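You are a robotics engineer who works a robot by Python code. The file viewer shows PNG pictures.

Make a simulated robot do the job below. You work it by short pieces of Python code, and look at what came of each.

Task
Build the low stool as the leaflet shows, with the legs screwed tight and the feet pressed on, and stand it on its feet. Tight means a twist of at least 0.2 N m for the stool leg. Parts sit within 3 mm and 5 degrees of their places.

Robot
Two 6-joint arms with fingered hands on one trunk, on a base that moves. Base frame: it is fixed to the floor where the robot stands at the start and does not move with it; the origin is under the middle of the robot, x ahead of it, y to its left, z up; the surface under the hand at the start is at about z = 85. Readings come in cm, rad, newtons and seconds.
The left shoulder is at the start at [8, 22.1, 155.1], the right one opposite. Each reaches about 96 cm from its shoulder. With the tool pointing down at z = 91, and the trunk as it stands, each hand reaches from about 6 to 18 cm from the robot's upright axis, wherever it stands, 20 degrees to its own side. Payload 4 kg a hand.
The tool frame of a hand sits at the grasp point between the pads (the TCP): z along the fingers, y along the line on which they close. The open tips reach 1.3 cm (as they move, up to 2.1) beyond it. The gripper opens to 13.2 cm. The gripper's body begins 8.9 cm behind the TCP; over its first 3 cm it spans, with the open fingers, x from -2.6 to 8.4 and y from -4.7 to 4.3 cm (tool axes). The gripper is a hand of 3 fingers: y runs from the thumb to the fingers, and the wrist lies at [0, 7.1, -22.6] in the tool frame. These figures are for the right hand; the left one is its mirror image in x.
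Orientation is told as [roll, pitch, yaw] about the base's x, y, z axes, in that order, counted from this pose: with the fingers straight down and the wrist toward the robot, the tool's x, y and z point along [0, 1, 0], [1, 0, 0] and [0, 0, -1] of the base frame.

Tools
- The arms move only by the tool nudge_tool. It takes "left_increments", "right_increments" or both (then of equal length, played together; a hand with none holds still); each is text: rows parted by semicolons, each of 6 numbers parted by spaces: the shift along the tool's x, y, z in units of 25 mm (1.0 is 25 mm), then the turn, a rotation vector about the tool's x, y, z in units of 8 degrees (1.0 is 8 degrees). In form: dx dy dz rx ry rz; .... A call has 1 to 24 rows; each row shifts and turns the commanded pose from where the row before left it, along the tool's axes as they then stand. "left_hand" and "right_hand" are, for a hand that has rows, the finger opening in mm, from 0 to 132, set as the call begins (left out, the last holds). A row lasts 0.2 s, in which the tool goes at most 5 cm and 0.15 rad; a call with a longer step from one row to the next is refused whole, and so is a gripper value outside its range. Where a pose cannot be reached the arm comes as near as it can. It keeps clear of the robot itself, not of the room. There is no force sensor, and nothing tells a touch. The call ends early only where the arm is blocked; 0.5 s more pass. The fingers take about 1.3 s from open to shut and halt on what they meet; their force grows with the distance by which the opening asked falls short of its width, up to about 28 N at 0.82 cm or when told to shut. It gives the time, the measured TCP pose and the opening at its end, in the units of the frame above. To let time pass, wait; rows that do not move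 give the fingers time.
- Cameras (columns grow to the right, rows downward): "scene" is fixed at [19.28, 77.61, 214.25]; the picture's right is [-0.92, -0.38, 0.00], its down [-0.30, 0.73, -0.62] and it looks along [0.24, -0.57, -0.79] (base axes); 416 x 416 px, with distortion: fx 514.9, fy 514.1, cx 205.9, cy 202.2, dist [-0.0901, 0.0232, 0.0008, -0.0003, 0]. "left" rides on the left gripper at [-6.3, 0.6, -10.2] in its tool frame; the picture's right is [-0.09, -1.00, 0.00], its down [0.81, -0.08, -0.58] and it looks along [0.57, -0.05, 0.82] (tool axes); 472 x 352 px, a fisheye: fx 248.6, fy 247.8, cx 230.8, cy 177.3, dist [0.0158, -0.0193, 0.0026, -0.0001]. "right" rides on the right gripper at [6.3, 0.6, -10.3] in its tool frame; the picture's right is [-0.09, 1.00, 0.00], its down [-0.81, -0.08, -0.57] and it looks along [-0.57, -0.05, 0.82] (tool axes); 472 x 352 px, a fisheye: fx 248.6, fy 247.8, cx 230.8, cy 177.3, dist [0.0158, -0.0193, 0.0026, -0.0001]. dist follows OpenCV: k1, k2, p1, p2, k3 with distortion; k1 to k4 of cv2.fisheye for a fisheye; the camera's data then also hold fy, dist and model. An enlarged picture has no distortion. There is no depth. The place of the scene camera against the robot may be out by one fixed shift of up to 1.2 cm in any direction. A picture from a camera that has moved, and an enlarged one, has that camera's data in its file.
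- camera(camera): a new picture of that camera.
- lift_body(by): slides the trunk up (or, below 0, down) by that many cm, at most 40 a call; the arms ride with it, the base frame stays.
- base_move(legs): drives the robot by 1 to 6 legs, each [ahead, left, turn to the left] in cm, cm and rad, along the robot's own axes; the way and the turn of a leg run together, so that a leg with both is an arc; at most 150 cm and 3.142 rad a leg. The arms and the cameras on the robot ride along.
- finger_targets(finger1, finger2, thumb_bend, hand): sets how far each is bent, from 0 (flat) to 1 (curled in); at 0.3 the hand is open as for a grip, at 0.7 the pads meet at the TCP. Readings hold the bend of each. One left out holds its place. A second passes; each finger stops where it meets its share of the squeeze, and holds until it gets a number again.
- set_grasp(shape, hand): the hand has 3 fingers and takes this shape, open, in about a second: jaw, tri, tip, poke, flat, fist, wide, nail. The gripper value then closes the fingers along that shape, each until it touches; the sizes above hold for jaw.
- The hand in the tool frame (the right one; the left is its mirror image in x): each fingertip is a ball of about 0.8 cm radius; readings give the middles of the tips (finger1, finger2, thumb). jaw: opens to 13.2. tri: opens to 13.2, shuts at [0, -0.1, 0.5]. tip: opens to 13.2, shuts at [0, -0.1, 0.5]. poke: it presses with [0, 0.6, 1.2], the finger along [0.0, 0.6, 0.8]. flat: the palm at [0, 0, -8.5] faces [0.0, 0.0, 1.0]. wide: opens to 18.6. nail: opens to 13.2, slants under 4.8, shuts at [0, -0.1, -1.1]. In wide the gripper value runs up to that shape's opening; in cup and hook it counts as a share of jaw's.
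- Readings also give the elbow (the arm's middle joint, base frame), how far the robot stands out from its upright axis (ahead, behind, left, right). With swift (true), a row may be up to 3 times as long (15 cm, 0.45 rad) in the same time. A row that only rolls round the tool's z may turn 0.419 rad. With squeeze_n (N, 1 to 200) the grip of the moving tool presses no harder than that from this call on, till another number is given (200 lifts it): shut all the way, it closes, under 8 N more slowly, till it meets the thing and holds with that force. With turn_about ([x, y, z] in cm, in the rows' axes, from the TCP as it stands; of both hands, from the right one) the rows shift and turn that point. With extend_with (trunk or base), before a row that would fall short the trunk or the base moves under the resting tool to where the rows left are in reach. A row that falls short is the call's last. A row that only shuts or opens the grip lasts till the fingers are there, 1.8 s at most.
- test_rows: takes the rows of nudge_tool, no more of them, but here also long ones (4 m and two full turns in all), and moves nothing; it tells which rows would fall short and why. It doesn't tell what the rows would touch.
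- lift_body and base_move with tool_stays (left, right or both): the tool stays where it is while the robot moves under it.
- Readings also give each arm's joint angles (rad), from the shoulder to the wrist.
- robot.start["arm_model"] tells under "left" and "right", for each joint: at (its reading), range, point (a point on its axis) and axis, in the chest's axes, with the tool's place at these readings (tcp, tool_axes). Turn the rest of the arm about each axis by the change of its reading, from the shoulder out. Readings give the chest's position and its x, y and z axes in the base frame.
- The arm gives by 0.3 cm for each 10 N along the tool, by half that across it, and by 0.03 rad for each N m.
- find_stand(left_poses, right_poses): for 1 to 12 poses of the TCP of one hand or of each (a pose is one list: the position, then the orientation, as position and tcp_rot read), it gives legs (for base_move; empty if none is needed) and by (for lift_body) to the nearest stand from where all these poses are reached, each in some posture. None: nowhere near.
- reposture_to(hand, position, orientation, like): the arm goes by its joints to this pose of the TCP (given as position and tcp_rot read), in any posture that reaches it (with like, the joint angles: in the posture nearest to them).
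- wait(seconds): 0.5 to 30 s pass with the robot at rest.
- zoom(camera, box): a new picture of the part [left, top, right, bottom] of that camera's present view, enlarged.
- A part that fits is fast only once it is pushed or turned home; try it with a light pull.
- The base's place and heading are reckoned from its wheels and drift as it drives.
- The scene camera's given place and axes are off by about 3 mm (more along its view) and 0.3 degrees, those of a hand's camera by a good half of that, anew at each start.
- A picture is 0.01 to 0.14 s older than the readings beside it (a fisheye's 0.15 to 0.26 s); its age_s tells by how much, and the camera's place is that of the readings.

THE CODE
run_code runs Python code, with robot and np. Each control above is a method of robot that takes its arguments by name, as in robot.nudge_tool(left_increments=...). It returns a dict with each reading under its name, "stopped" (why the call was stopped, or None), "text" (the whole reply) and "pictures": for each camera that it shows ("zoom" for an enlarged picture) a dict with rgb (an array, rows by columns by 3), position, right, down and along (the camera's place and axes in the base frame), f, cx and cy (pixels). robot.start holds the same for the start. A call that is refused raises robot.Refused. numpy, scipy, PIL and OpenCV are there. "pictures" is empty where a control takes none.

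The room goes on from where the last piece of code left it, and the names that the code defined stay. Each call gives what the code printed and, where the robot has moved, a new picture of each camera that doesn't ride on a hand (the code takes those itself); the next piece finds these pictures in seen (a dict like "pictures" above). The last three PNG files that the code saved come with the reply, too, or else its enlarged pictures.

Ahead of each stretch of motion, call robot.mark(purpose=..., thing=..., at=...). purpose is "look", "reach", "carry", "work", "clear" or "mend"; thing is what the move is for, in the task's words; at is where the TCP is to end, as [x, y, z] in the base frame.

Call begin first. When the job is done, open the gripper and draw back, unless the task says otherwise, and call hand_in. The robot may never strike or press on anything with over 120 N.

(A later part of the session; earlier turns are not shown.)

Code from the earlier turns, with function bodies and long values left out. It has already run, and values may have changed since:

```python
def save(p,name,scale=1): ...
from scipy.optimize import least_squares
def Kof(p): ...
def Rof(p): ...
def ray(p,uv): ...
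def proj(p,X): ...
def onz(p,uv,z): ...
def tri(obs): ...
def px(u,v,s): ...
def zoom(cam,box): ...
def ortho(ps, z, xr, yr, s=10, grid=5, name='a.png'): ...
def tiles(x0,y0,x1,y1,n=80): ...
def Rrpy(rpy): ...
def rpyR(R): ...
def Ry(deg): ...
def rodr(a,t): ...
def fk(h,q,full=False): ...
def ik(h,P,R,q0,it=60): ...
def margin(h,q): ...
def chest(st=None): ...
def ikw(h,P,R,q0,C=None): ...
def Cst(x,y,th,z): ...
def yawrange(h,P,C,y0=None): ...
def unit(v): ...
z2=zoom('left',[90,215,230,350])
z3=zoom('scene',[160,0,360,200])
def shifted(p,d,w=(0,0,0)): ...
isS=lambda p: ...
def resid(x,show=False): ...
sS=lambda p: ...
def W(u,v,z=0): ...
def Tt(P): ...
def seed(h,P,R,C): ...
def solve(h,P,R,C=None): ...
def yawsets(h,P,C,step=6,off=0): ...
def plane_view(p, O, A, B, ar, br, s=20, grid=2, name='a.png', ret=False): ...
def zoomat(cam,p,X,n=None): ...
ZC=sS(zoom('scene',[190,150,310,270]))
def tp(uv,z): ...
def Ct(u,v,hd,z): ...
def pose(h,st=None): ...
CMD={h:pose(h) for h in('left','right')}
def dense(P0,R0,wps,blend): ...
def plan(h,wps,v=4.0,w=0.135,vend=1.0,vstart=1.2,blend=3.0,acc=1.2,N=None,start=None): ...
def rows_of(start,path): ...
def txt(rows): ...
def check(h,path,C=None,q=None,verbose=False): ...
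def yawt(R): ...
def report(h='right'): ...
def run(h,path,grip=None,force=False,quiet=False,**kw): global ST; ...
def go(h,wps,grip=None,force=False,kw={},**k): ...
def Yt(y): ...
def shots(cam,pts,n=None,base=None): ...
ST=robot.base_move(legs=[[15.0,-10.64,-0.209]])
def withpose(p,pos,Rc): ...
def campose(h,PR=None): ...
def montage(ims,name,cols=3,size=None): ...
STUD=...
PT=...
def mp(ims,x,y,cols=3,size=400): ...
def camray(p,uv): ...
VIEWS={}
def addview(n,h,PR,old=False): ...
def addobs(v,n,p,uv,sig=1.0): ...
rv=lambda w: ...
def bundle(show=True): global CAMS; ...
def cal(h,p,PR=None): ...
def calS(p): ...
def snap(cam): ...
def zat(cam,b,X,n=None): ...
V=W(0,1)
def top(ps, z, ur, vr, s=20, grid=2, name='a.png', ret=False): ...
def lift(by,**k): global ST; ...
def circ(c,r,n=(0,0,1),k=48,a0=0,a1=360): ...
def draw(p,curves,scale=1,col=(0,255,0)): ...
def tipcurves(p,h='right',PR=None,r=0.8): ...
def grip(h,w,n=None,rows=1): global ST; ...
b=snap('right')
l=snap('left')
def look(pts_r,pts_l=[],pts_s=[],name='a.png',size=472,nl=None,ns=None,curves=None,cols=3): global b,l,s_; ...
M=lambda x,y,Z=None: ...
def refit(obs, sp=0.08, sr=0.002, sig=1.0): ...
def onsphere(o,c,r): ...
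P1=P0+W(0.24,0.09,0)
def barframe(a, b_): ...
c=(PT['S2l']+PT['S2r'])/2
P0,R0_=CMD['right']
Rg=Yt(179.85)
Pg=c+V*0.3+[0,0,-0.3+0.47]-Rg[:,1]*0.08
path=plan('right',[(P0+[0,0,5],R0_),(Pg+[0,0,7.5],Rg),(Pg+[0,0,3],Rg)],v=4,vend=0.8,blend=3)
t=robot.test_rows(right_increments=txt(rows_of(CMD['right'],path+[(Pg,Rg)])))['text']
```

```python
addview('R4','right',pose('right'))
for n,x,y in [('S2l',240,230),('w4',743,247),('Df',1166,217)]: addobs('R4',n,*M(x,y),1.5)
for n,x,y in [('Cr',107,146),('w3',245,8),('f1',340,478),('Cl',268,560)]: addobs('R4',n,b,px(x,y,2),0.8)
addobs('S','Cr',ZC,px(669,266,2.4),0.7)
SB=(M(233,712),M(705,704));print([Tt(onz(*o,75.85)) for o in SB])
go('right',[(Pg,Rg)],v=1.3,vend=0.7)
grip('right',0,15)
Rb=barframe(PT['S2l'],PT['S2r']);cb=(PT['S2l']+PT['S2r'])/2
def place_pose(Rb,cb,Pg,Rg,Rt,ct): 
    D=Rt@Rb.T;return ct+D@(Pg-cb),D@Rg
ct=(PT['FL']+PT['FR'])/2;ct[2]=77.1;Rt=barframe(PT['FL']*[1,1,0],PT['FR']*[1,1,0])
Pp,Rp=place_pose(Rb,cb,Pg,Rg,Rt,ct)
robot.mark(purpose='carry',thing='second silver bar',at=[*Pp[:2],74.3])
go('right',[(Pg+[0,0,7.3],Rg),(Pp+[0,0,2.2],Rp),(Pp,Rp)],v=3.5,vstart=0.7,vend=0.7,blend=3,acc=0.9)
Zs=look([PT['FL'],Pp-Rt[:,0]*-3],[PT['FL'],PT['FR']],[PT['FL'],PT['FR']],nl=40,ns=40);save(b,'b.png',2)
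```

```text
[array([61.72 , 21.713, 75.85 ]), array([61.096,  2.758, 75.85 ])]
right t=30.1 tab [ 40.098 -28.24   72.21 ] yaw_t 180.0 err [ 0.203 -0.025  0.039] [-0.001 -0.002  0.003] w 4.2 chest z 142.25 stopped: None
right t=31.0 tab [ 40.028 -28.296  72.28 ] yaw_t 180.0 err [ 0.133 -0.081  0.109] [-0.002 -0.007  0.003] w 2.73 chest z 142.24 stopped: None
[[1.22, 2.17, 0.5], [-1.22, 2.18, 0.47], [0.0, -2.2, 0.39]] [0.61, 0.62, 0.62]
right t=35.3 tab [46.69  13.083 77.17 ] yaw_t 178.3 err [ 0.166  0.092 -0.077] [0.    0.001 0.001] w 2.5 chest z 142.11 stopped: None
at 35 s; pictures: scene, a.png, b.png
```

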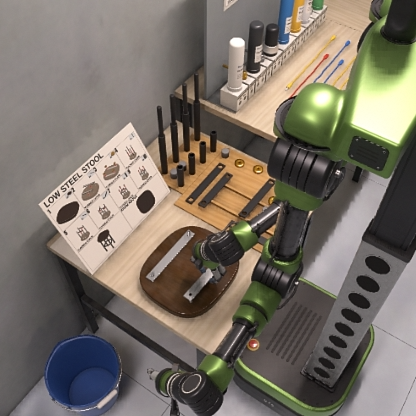

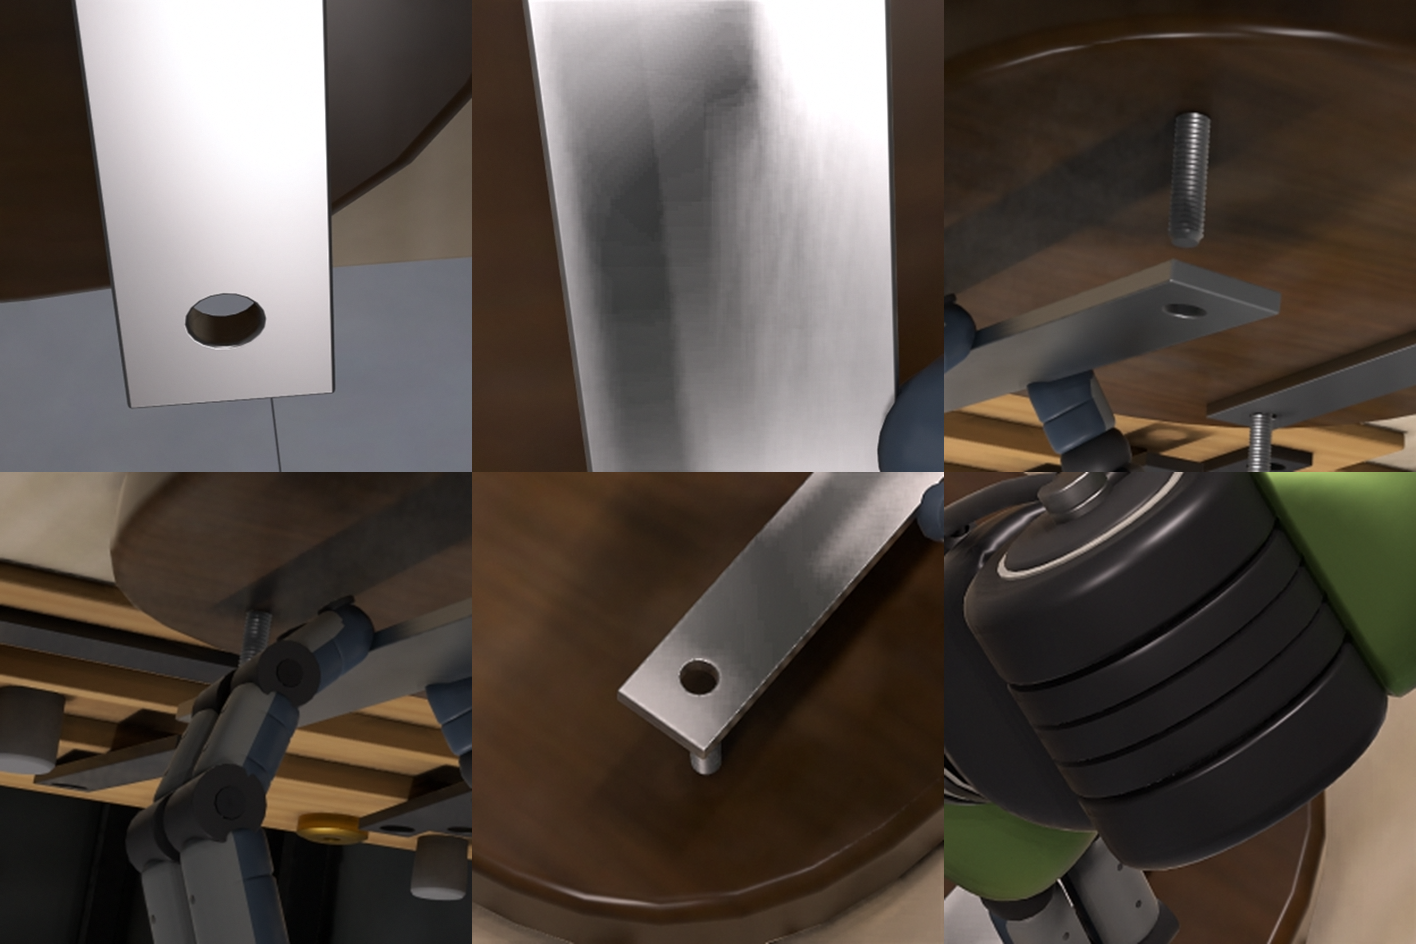

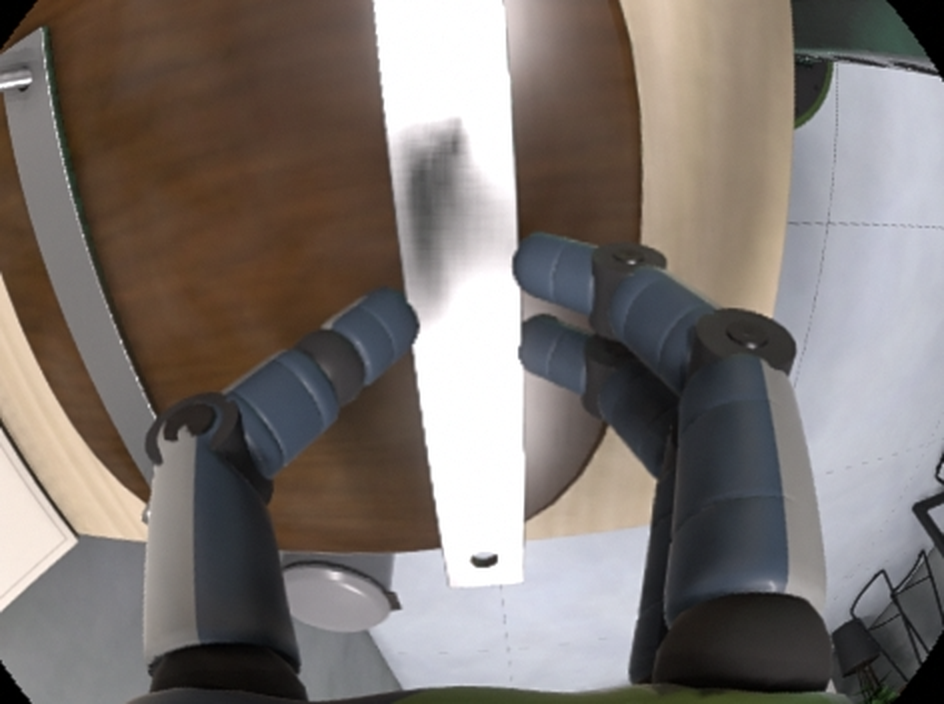

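```python
from scipy.ndimage import map_coordinates,gaussian_filter
def edgesearch(p,C,srch,pol=0,minstr=4):
    # C: (N,3) curve; returns index, edge point, normal, strength
    if '_g' not in p: p['_g']=gaussian_filter(p['rgb'].astype(float),(0.7,0.7,0))
    g=p['_g'];uv=proj(p,C);t=np.gradient(uv,axis=0);t/=np.linalg.norm(t,axis=1,keepdims=True)+1e-9;n=np.c_[-t[:,1],t[:,0]]
    h,w=g.shape[:2];ss=np.arange(-srch-1,srch+1.01,0.25)
    front=((C-p['position'])@Rof(p))[:,2]>1
    ok=front&(uv[:,0]>srch+2)&(uv[:,0]<w-srch-3)&(uv[:,1]>srch+2)&(uv[:,1]<h-srch-3)
    if not ok.any(): return np.zeros(0,int),np.zeros((0,2)),np.zeros((0,2)),np.zeros(0)
    i=np.where(ok)[0];prof=0
    for o in (-1.5,0,1.5):
        Q=uv[i,None]+ss[None,:,None]*n[i,None]+o*t[i,None]
        prof=prof+np.stack([map_coordinates(g[...,c],[Q[...,1],Q[...,0]],order=1) for c in range(3)],-1)/3
    d=(prof[:,4:]-prof[:,:-4]);s2=ss[2:-2]
    mag=np.linalg.norm(d,axis=-1) if pol==0 else np.maximum(pol*d.mean(-1)*1.7,0)
    k=(mag*np.exp(-0.5*(s2/(srch*0.9))**2)).argmax(1);st=mag[np.arange(len(i)),k];good=(st>minstr)&(k>0)&(k<len(s2)-1)
    return i[good],(uv[i]+s2[k][:,None]*n[i])[good],n[i][good],st[good]
def fitcont(model,x0,pics,prior,srch=(10,5,3,2),extra=None,minstr=4,quiet=False):
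    # model(x,k) -> list of curves for picture k
    x=np.array(x0,float);x00=x.copy()
    for sr in srch:
        E=[]
        for k,p in enumerate(pics):
            for j,C in enumerate(model(x,k)):
                i,e,n,st=edgesearch(p,C,sr,minstr=minstr)
                if len(i):E.append((k,j,i,e,n))
        def f(x_):
            cs=[model(x_,k) for k in range(len(pics))]
            r=[((np.atleast_2d(proj(pics[k],cs[k][j][i]))-e)*n).sum(1) for k,j,i,e,n in E]
            return np.concatenate(r+[(x_-x00)/prior]+([extra(x_)] if extra else []))
        s=least_squares(f,x,loss='cauchy',f_scale=max(0.5,sr/5),x_scale=prior);x=s.x
    r=f(x);k0=0;info={}
    for k,j,i,e,n in E: info.setdefault(k,[]).extend(np.abs(r[k0:k0+len(i)]));k0+=len(i)
    if not quiet:print('fit',{k:(len(v),round(float(np.median(v)),2)) for k,v in info.items()})
    return x
def line(a,b_,k=30): return np.array(a)+np.linspace(0,1,k)[:,None]*(np.array(b_)-np.array(a))
def barcurves(c,R,S,wd,hr,e=1.6):
    L=S/2+e;f=lambda x,y:c+R[:,0]*x+R[:,1]*y
    return [line(f(-L,-wd/2),f(L,-wd/2),110),line(f(-L,wd/2),f(L,wd/2),110),line(f(-L,-wd/2),f(-L,wd/2),14),line(f(L,-wd/2),f(L,wd/2),14),circ(f(-S/2,0),hr,R[:,2],40),circ(f(S/2,0),hr,R[:,2],40)]
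fl=refit([(*M(1186,240),PT['FL']),(*M(1192,116),PT['FL']-[0,0,3]),(*M(258,616),PT['FR']-[0,0,3]),(*M(1261,415),PT['BR']-[0,0,2.4])],sp=0.2,sr=0.004)
hl,e=tri([M(225.5,320),fl(M(1185,310)),M(699,677)]);print(Tt(hl-PT['FL']),e,Tt(tri([fl(M(1185,310)),M(699,677)])[0]-PT['FL']))
pics=[Zs[0],Zs[1],zat('right',b,Pp+Rt[:,0]*6),Zs[4],fl((Zs[2],0))[0]]
c0=hl+Rt[:,0]*9.5
def model(x,k):
    cs=barcurves(c0+x[:3],rv(x[3:6])@Rt,19,x[6],x[7],x[8]);return cs if k<4 else cs[4:5]
x=fitcont(model,[0,0,0,0,0,0,2.7,0.52,1.6],pics,np.array([.3,.3,.3,.03,.03,.03,.1,.05,.1]),srch=(16,8,4,2));print(x)
Rf=rv(x[3:6])@Rt;cf=c0+x[:3];print('left',Tt(cf-Rf[:,0]*9.5-PT['FL']),'right',Tt(cf+Rf[:,0]*9.5-PT['FR']))
montage([draw(p,model(x,0)) for p in pics],'a.png',size=472)
```

```text
refit [-0.243 -0.083 -0.059  0.005 -0.011  0.   ] res [-0.6  0.7 -0.1 -0.3  0.6 -2.1  0.2  1.6]
[0.1   0.023 1.554] [0.04, 0.03, 0.03] [0.063 0.051 1.578]
fit {0: (121, 0.19), 1: (33, 0.03), 2: (36, 0.04), 3: (144, 0.76), 4: (28, 0.51)}
[-0.07   0.071 -0.556  0.047 -0.044 -0.015  2.699  0.512  1.548]
left [0.149 0.058 1.538] right [-0.116  0.046  0.476]
at 35 s; pictures: a.png
```

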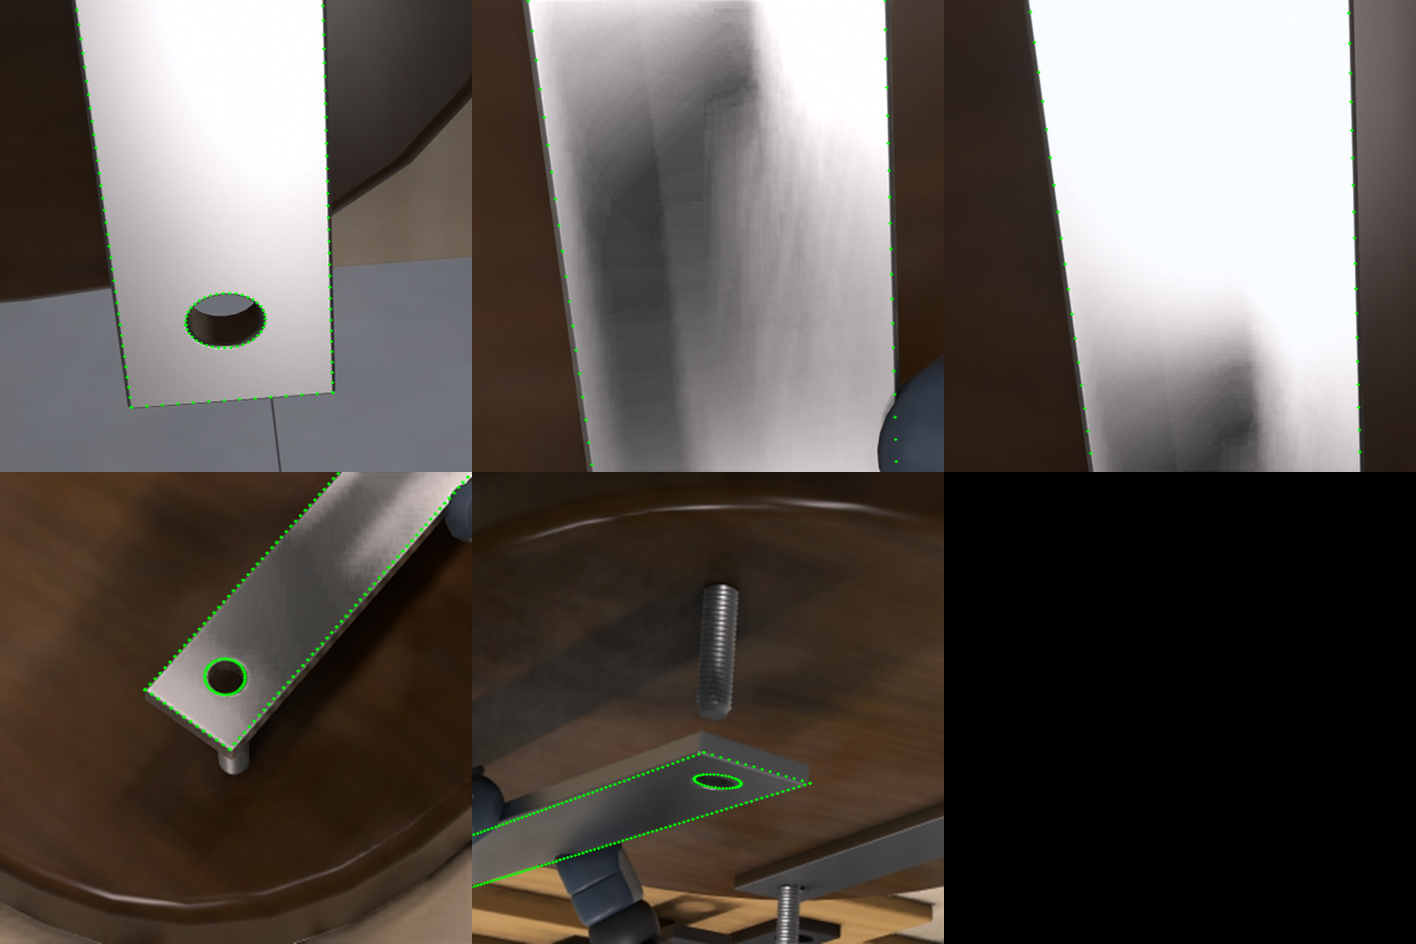

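```python
Zl=[zat('left',l,X,40) for X in [PT['FL'],PT['BR'],PT['BL'],PT['FR']+[0,0,0.5],PT['Df'],PT['Al']]]
def marks(Z,names,name='a.png',extra=[]):
    cs=[circ(PT[n],0.3 if n in STUD else 0.85,k=16) for n in names]+extra
    montage([draw(z,cs,472/z['rgb'].shape[0]) for z in Z],name,size=472)
marks(Zl,['FL','BR','BL','FR','Df','Al','Bl','Db'],extra=model(x,0))
print(ST['left_position'],ST['left_tcp_rot'],VIEWS['L3']['P'],rpyR(VIEWS['L3']['R']))
```

```text
[42.84, 37.11, 82.95] [0.49, -0.003, -2.868] [42.82 37.1  83.09] [ 0.488 -0.002 -2.867]
at 35 s; pictures: a.png
```

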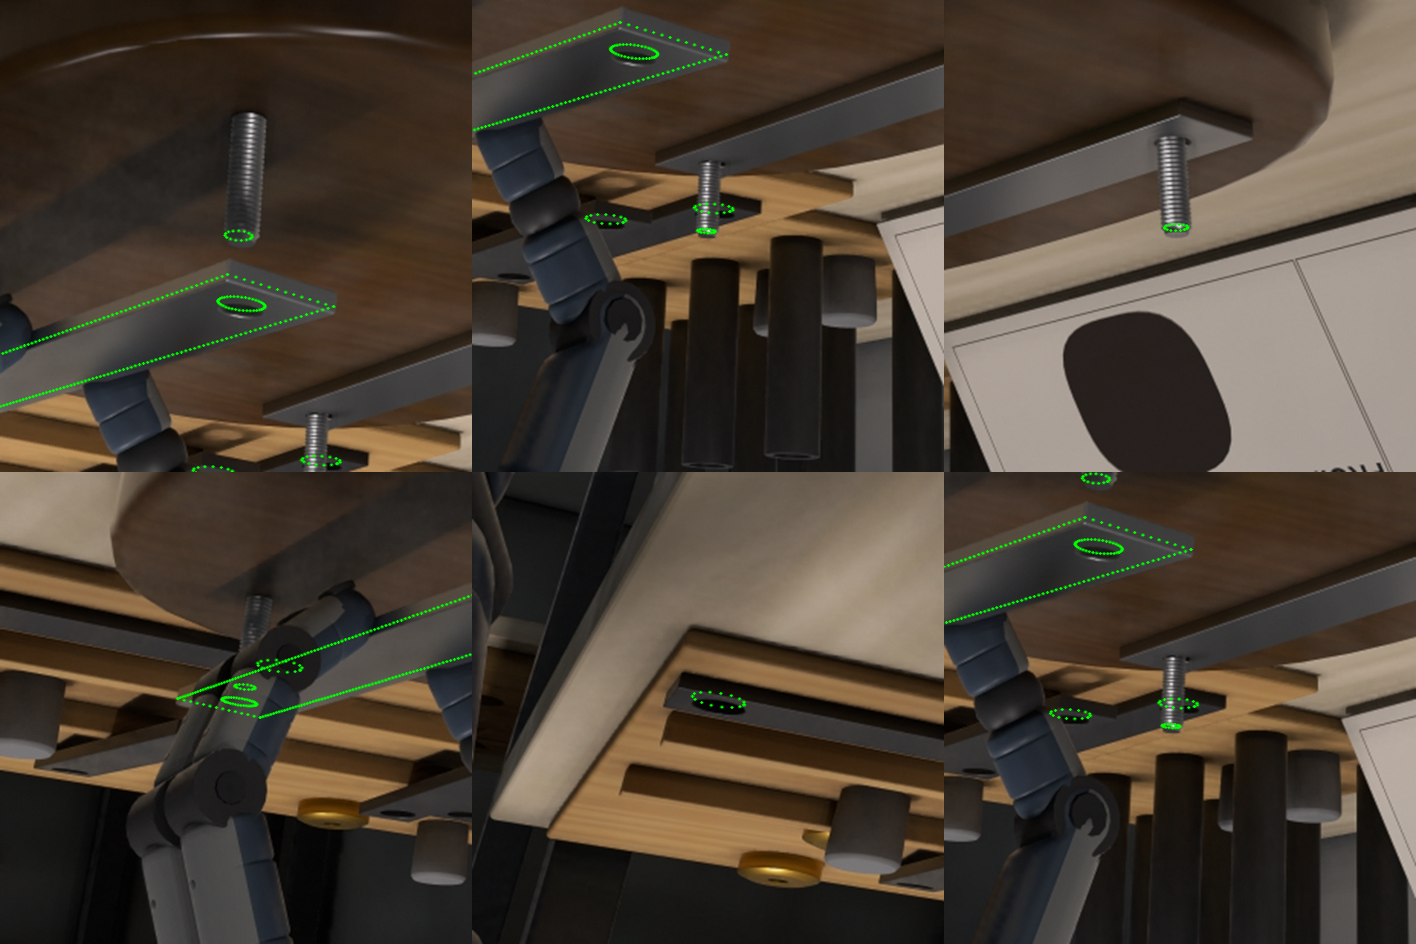

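```python
def align(hl,hr,tl,tr):
    # rigid move that takes holes hl,hr to tl,tr with the least turn
    a=unit(hr-hl);b_=unit(tr-tl);w=np.cross(a,b_);D=rv(unit(w)*np.arcsin(np.linalg.norm(w)))
    P0,R0_=CMD['right'];return (tl+tr)/2+D@(P0-(hl+hr)/2),D@R0_
hl=PT['FL']+W(0.10,0.05,1.54);hr=PT['FR']+W(-0.12,0.04,0.5)
P1,R1_=align(hl,hr,PT['FL']+[0,0,0.65],PT['FR']+[0,0,0.65]);print(Tt(P1))
go('right',[(P1,R1_),(P1+[0,0,-2.2],R1_)],v=0.8,w=0.04,vstart=0.4,vend=0.6,blend=0.1,acc=0.3)
Zs=look([PT['FL']],[PT['FL']-[0,0,1],PT['FR']-[0,0,1]],nl=40,ns=40)
```

```text
[46.531 12.968 76.862]
right t=36.8 tab [46.541 12.919 74.71 ] yaw_t 179.1 err [ 0.01  -0.05   0.048] [0.001 0.004 0.003] w 2.57 chest z 142.25 stopped: None
at 37 s; pictures: scene, a.png
```

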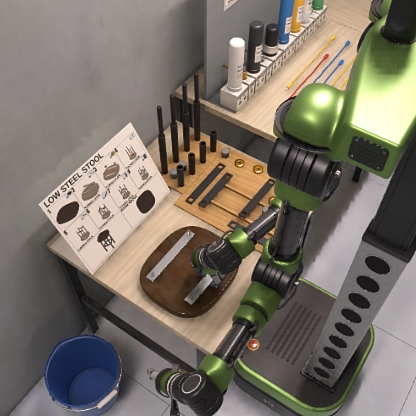

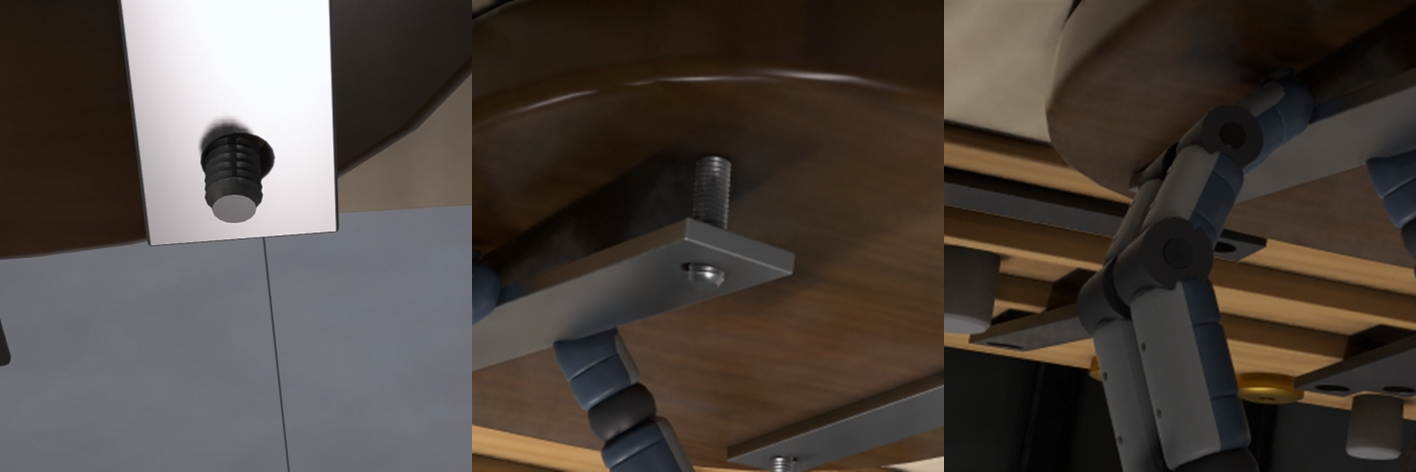

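```python
Zs=look([PT['FL']],[PT['FL']-[0,0,1],PT['FR']-[0,0,1]],nl=40,ns=40,name='b.png')
P0,R0_=CMD['right']
go('right',[(P0+W(0.05,0,-0.35),R0_)],v=0.5)
robot.mark(purpose='clear',thing='second silver bar',at=(CMD['right'][0]+[0,0,5]).tolist())
grip('right',48)
Zs=look([PT['FL']],[PT['FL']-[0,0,1],PT['FR']-[0,0,1]],nl=40,ns=40)
```

```text
right t=37.3 tab [46.568 12.935 74.47 ] yaw_t 179.2 err [-0.013 -0.034  0.158] [0.001 0.005 0.005] w 2.53 chest z 142.22 stopped: None
right t=38.9 tab [46.575 12.998 74.5  ] yaw_t 179.1 err [-0.006  0.029  0.188] [0.004 0.008 0.004] w 4.03 chest z 142.21 stopped: None
[[1.24, 2.31, 0.31], [-1.13, 2.75, 0.38], [-0.02, -2.41, 0.21]] [0.62, 0.58, 0.58]
at 39 s; pictures: scene, b.png, a.png
```

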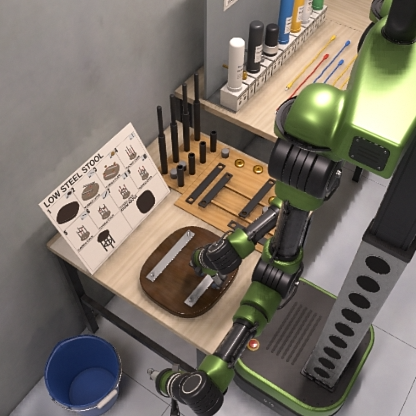

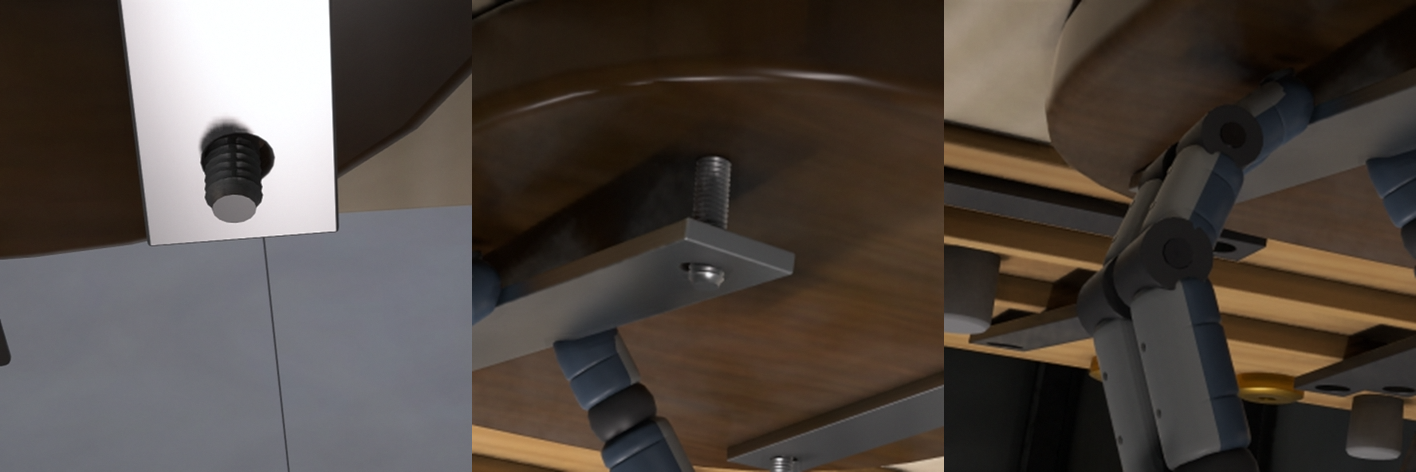

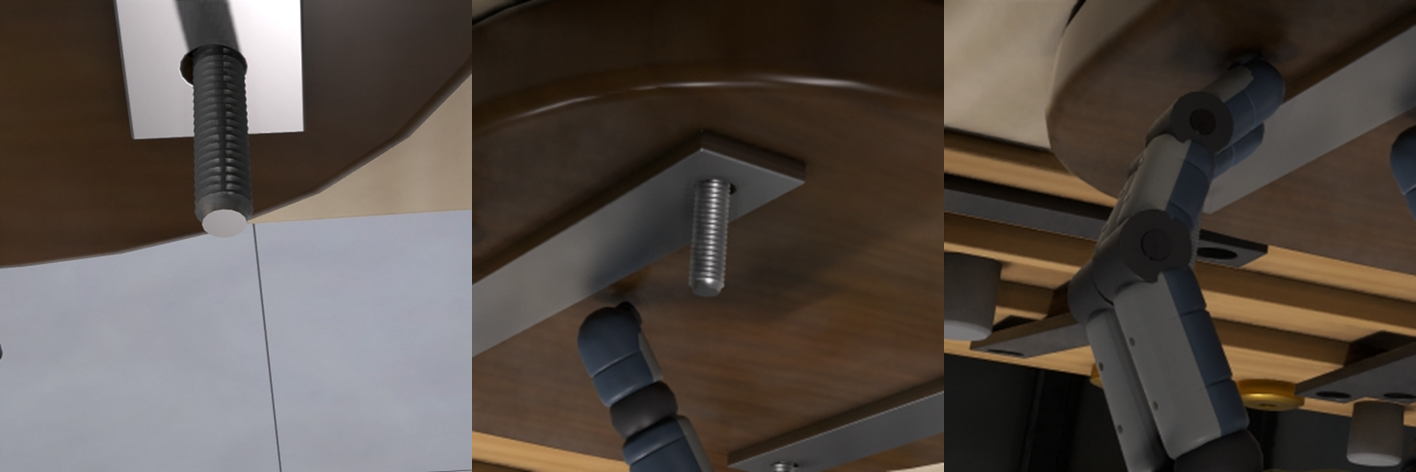

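```python
bundle(False)
s_=snap('scene')
z3c=calS(z3)
print('tall edge',Tt(onz(z3c,px(855,822,2.4),85)),Tt(onz(z3c,px(77,465,2.4),85)),'slab',Tt(tri([(withpose(z2,*CAMS['L1']),px(336,123,2)),(z3c,px(850,848,2.4))])[0]),Tt(tri([(withpose(z2,*CAMS['L1']),px(331,154,2)),(z3c,px(855,822,2.4))])[0]))
for n in ['w1','w2','w3','w4','Cl','Cr','f1','FL','FR','BL','BR']:print(n,Tt(PT[n]))
def Cz(z): c,A=chest();return np.r_[c[:2],z],A
for n,y in [('w1',55),('w1',70),('w2',55),('w2',70),('w3',55),('w3',70),('w4',0),('w4',160)]:
    print(n,y,[[round(float(solve('right',[*PT[n][:2],z],Yt(y),Cz(zc))[1]),2) for zc in (133,136,139,142,148)] for z in (70.8,75)])
for n in ['BL','BR','FL','FR']:
  for y in (130,160,190):
    print(n,y,[[round(float(solve('right',[*PT[n][:2],z],Yt(y),Cz(zc))[1]),2) for zc in (133,136,139,142)] for z in (73.5,79)])
ZW=[zat('scene',s_,PT[n],35) for n in('w1','w2','w3')];montage(ZW,'a.png',size=472)
```

```text
tall edge [ 32.275 -42.277  85.   ] [ 99.385 -42.632  85.   ] slab [ 32.132 -42.615  82.055] [ 32.373 -42.646  84.605]
w1 [ 65.097 -35.778  71.664]
w2 [ 57.767 -37.001  71.616]
w3 [ 44.84  -36.826  71.482]
w4 [ 45.603 -27.116  71.688]
Cl [ 50.744 -15.14   73.277]
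Cr [ 50.72  -34.106  71.303]
f1 [ 45.103 -20.861  73.24 ]
FL [46.707 22.181 75.847]
FR [46.106  3.25  75.831]
BL [61.75  21.711 75.817]
BR [61.105  2.751 75.858]
w1 55 [[0.05, 0.13, 0.21, 0.3, 0.48], [-0.07, 0.02, 0.1, 0.18, 0.37]]
w1 70 [[0.18, 0.25, 0.33, 0.41, 0.63], [0.08, 0.15, 0.22, 0.3, 0.47]]
w2 55 [[0.03, 0.1, 0.18, 0.26, 0.44], [-0.09, 0.0, 0.07, 0.15, 0.31]]
w2 70 [[0.17, 0.24, 0.31, 0.38, 0.55], [0.07, 0.14, 0.21, 0.28, 0.43]]
w3 55 [[0.05, 0.12, 0.19, 0.26, 0.41], [-0.06, 0.02, 0.09, 0.16, 0.31]]
w3 70 [[0.19, 0.26, 0.33, 0.39, 0.54], [0.1, 0.17, 0.23, 0.3, 0.44]]
w4 0 [[-0.43, -0.29, -0.17, -0.05, 0.15], [-0.65, -0.49, -0.34, -0.22, 0.02]]
w4 160 [[0.49, 0.59, 0.62, 0.65, 0.72], [0.36, 0.45, 0.55, 0.61, 0.67]]
BL 130 [[-0.16, -0.21, -0.26, -0.32], [-0.07, -0.12, -0.17, -0.22]]
BL 160 [[-0.06, -0.11, -0.17, -0.23], [0.57, 0.22, -0.06, -0.12]]
BL 190 [[0.6, 0.18, -0.07, -0.16], [0.84, 0.75, 0.56, -0.04]]
BR 130 [[0.32, 0.39, 0.47, 0.56], [0.19, 0.26, 0.33, 0.4]]
BR 160 [[0.62, 0.69, 0.76, 0.84], [0.49, 0.56, 0.63, 0.7]]
BR 190 [[0.58, 0.63, 0.68, 0.74], [0.51, 0.55, 0.59, 0.64]]
FL 130 [[0.34, -0.04, -0.1, -0.16], [0.13, 0.22, 0.36, -0.05]]
FL 160 [[0.5, 0.58, 0.29, -0.07], [0.36, 0.43, 0.51, 0.58]]
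FL 190 [[0.6, 0.6, 0.6, 0.52], [0.6, 0.6, 0.6, 0.6]]
FR 130 [[0.08, 0.15, 0.22, 0.3], [-0.06, 0.02, 0.09, 0.16]]
FR 160 [[0.38, 0.45, 0.52, 0.59], [0.26, 0.33, 0.4, 0.46]]
FR 190 [[0.71, 0.74, 0.74, 0.74], [0.58, 0.65, 0.72, 0.74]]
at 39 s; pictures: a.png
```

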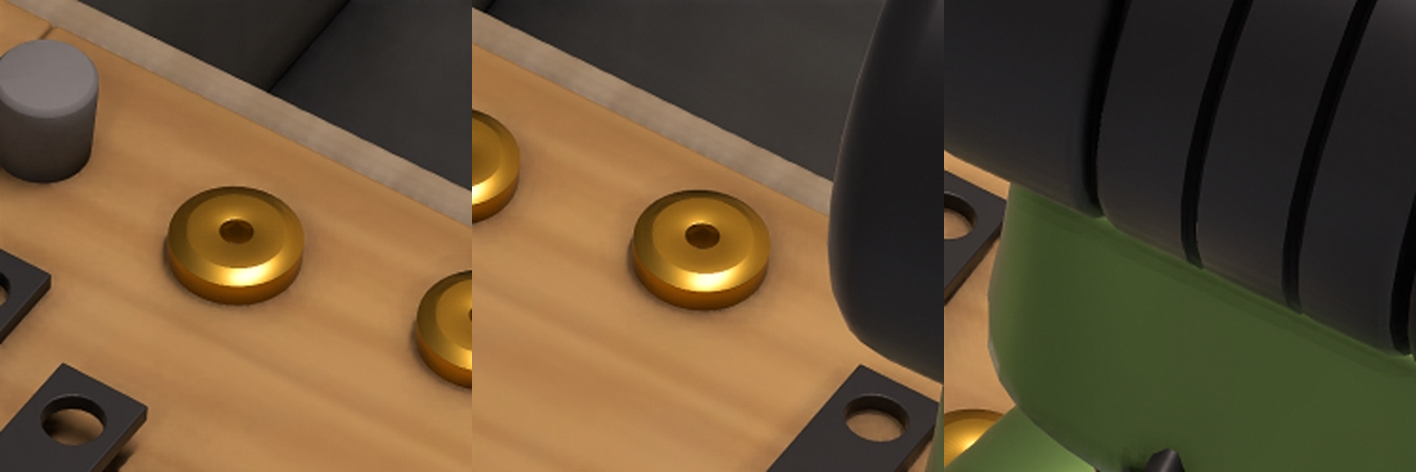

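```python
P0,R0_=CMD['right']
go('right',[(P0+[0,0,5],R0_)],v=3,vstart=1.2,vend=2)
ST=robot.set_grasp(shape='nail',hand='right');print(ST['right_fingertips'],ST['right_width'])
Rg=Yt(60);Pw=PT['w2']*[1,1,0]
robot.mark(purpose='reach',thing='first washer',at=(Pw+[0,0,70.8]).tolist())
path=plan('right',[(W(55,-27,79),Yt(85)),(Pw+V*1.5+[0,0,76.5],Yt(62)),(Pw+[0,0,74.5],Rg)],v=4,vend=0.8,blend=4)
print(len(path),check('right',path))
run('right',path,grip=47)
print(ST['right_fingertips'],ST['right_bend'])
P,R=pose('right')
Zs=look([PT['w2'],P+R@[0,3,-1],P+R@[0,-3,-1]],[P+[0,0,1],P+[0,0,9]],[P],nl=50,ns=50);save(b,'b.png',2)
```

```text
right t=40.3 tab [46.661 12.934 79.16 ] yaw_t 179.1 err [ 0.079 -0.034 -0.152] [0.003 0.002 0.003] w 4.8 chest z 142.28 stopped: None
[[1.14, 7.33, 0.55], [-1.17, 7.21, 0.62], [0.02, -7.39, 0.55]] 13.2
18 (0.156, 0.11, array([ 0.001,  0.009,  0.   ,  1.44 , -0.608, -1.797, -1.087]))
right t=45.5 tab [ 57.949 -37.143  74.46 ] yaw_t 60.2 err [ 0.182 -0.143 -0.04 ] [ 0.001 -0.     0.004] w 4.72 chest z 142.16 stopped: None
[[1.25, 3.22, -1.11], [-1.23, 3.17, -1.17], [0.03, -3.23, -1.2]] [0.59, 0.59, 0.48]
at 46 s; pictures: scene, a.png, b.png
```

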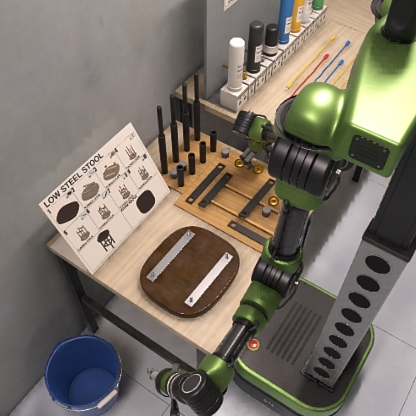

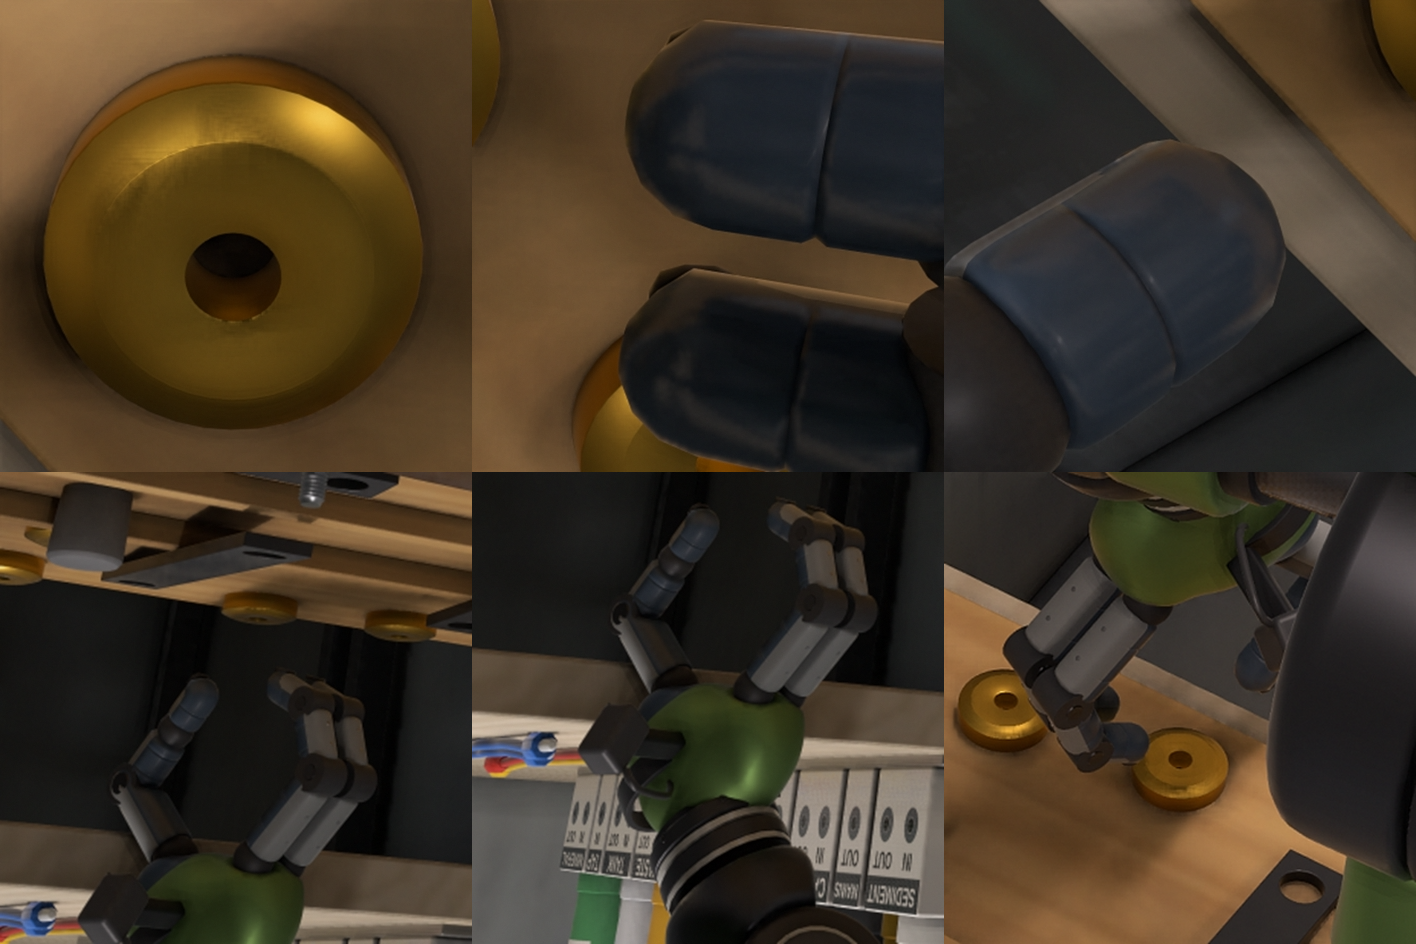

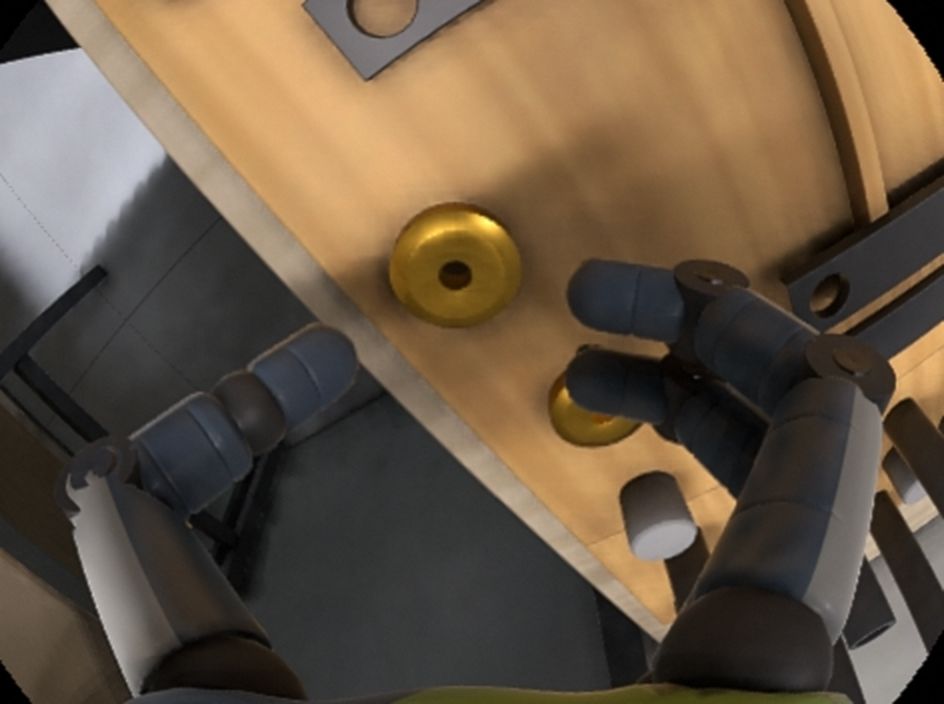

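```python
def washer(c,R=np.eye(3),d=(0.46,1.35,1.8,0.3)):
    n=R[:,2];return [circ(c,d[0],n,40),circ(c,d[1],n,60),circ(c-n*d[3],d[2],n,70)]
c0=onz(*M(233,277),71.65);print(Tt(c0),Tt(tri([M(233,277),M(1180,758)])[0]))
def model(x,k): return washer(c0+x[:3],d=x[3:7])
x=fitcont(model,[0,0,0,0.46,1.35,1.8,0.3],[Zs[0],Zs[5]],np.array([.3,.3,.2,.05,.1,.1,.1]),srch=(8,4,2),minstr=3);print(x,Tt(c0+x[:3]))
WD=x[3:7];cw=c0+x[:3]
for o in [M(233,57)]:
    for z in (70.4,70.6,70.8):print(z,np.linalg.norm((onz(*o,z)-cw)[:2]))
montage([draw(z,model(x,0),472/z['rgb'].shape[0]) for z in (Zs[0],Zs[5],Zs[3])],'a.png',size=472)
```

```text
[ 58.037 -37.245  71.65 ] [ 58.027 -37.328  71.306]
fit {0: (104, 0.23), 1: (111, 0.94)}
[ 0.077 -0.09  -0.227  0.494  1.446  1.847  0.569] [ 58.131 -37.318  71.423]
70.4 1.9415648763948077
70.6 2.0046416167287373
70.8 2.067718908180722
at 46 s; pictures: a.png
```

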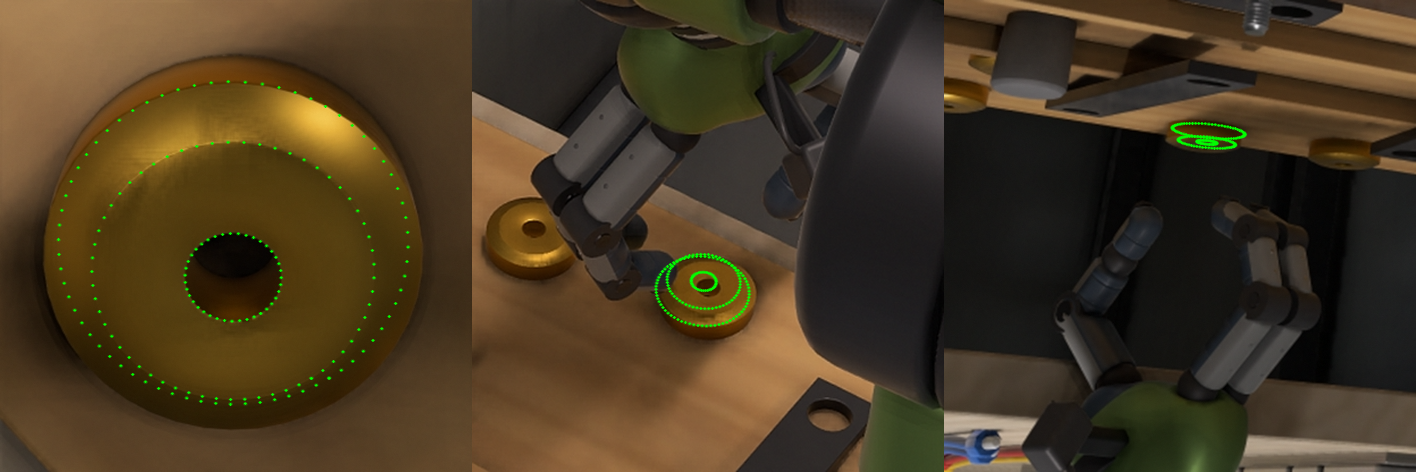

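```python
WD=np.array([0.485,1.42,2.0,0.35])
P,R=pose('right');off=(onz(*M(233,277),71.6)-P)*[1,1,0];print(Tt(off))
P0,R0_=CMD['right'];Pg=P0+off;Pg[2]=70.35
go('right',[(Pg+[0,0,2.5],R0_),(Pg,R0_)],v=1.5,vend=0.5,acc=0.5)
print(ST['right_fingertips'])
grip('right',0,8)
P,R=pose('right')
Zs=look([P+[0,0,1.2]],[P+[0,0,1]],[P],nl=30,ns=40)
```

```text
[ 0.108 -0.116  0.   ]
right t=46.9 tab [ 58.055 -37.019  70.64 ] yaw_t 60.2 err [0.181 0.098 0.29 ] [-0.008  0.001  0.003] w 4.8 chest z 142.2 stopped: None
[[1.19, 3.13, -1.14], [-1.24, 3.15, -1.12], [-0.01, -3.17, -1.39]]
right t=47.8 tab [ 57.985 -37.074  70.56 ] yaw_t 60.2 err [0.111 0.043 0.21 ] [-0.011  0.004  0.003] w 3.5 chest z 142.19 stopped: None
[[1.16, 2.19, -1.08], [-1.22, 2.22, -1.04], [-0.05, -2.86, -1.35]] [0.66, 0.66, 0.48]
at 48 s; pictures: scene, a.png
```

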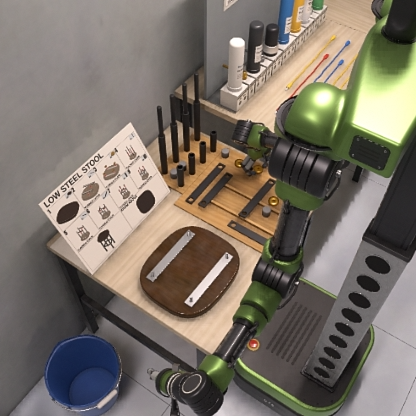

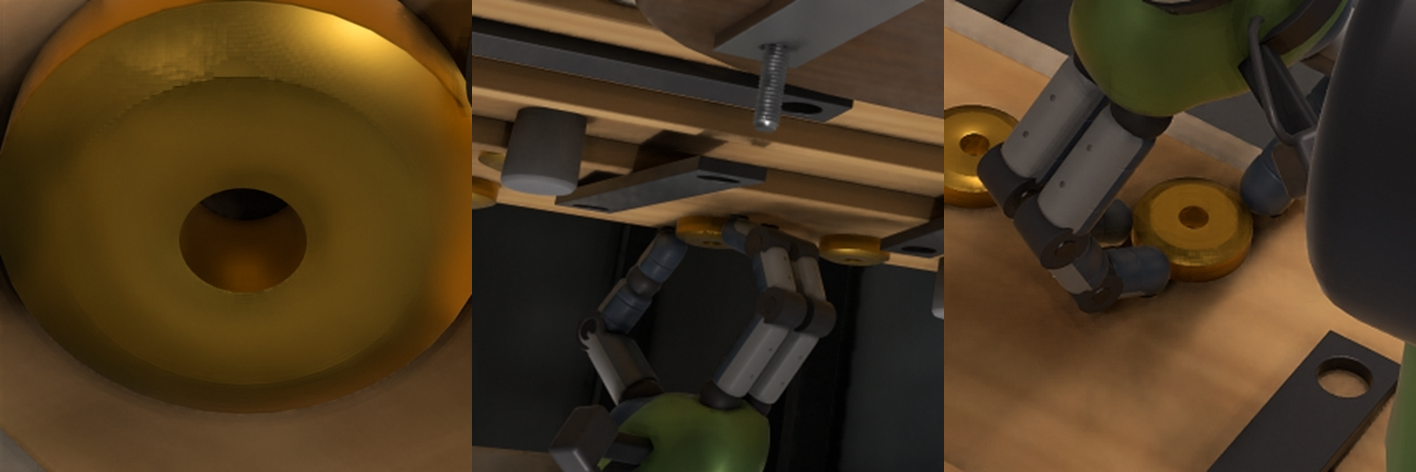

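```python
robot.mark(purpose='carry',thing='first washer',at=[*PT['FR'][:2],73.6])
P0,R0_=CMD['right']
go('right',[(P0+[0,0,3.4],R0_)],v=0.9,vstart=0.4,vend=0.9,acc=0.3)
print(ST['right_fingertips'])
P,R=pose('right')
Zs=look([P+[0,0,1.0]],[P+[0,0,1]],[P],nl=24,ns=40)
```

```text
right t=49.4 tab [ 57.965 -37.028  73.6  ] yaw_t 60.2 err [ 0.09   0.089 -0.15 ] [ 0.001 -0.     0.004] w 0.63 chest z 142.13 stopped: None
[[1.18, 0.75, -1.12], [-1.25, 0.81, -1.12], [0.05, -1.47, -1.21]]
at 50 s; pictures: scene, a.png
```

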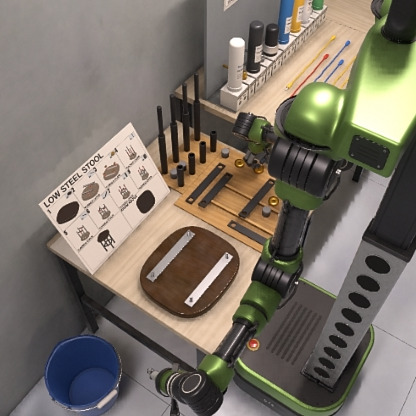

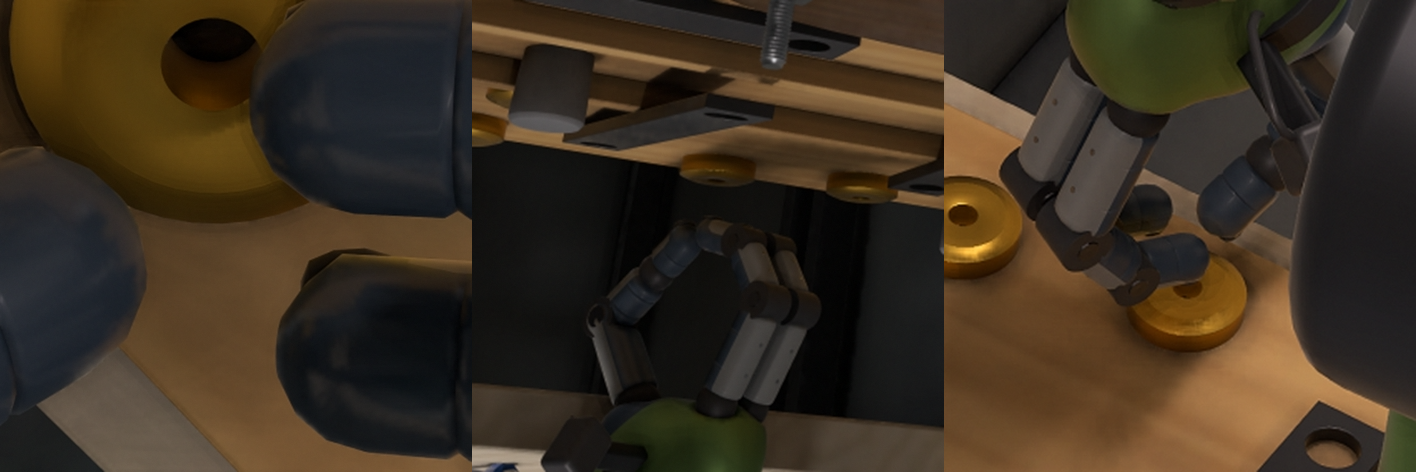

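```python
ST=robot.wait(seconds=0.5) if False else ST
P,R=pose('right');b=snap('right');l=snap('left')
tips=[P+R@np.array(t) for t in ST['right_fingertips']]
Za=[zat('right',b,t+[0,0,-0.5],60) for t in tips]+[zat('left',l,P+[0,0,1.5],20)]
g=lambda z:np.clip(255*(z['rgb']/255.)**0.55,0,255).astype(np.uint8)
montage([g(z) for z in Za],'a.png',cols=2,size=600)
# earlier jaw picture from the left
print(ST['right_fingertips'])
```

```text
[[1.18, 0.75, -1.12], [-1.25, 0.81, -1.12], [0.05, -1.47, -1.21]]
at 50 s; pictures: a.png
```

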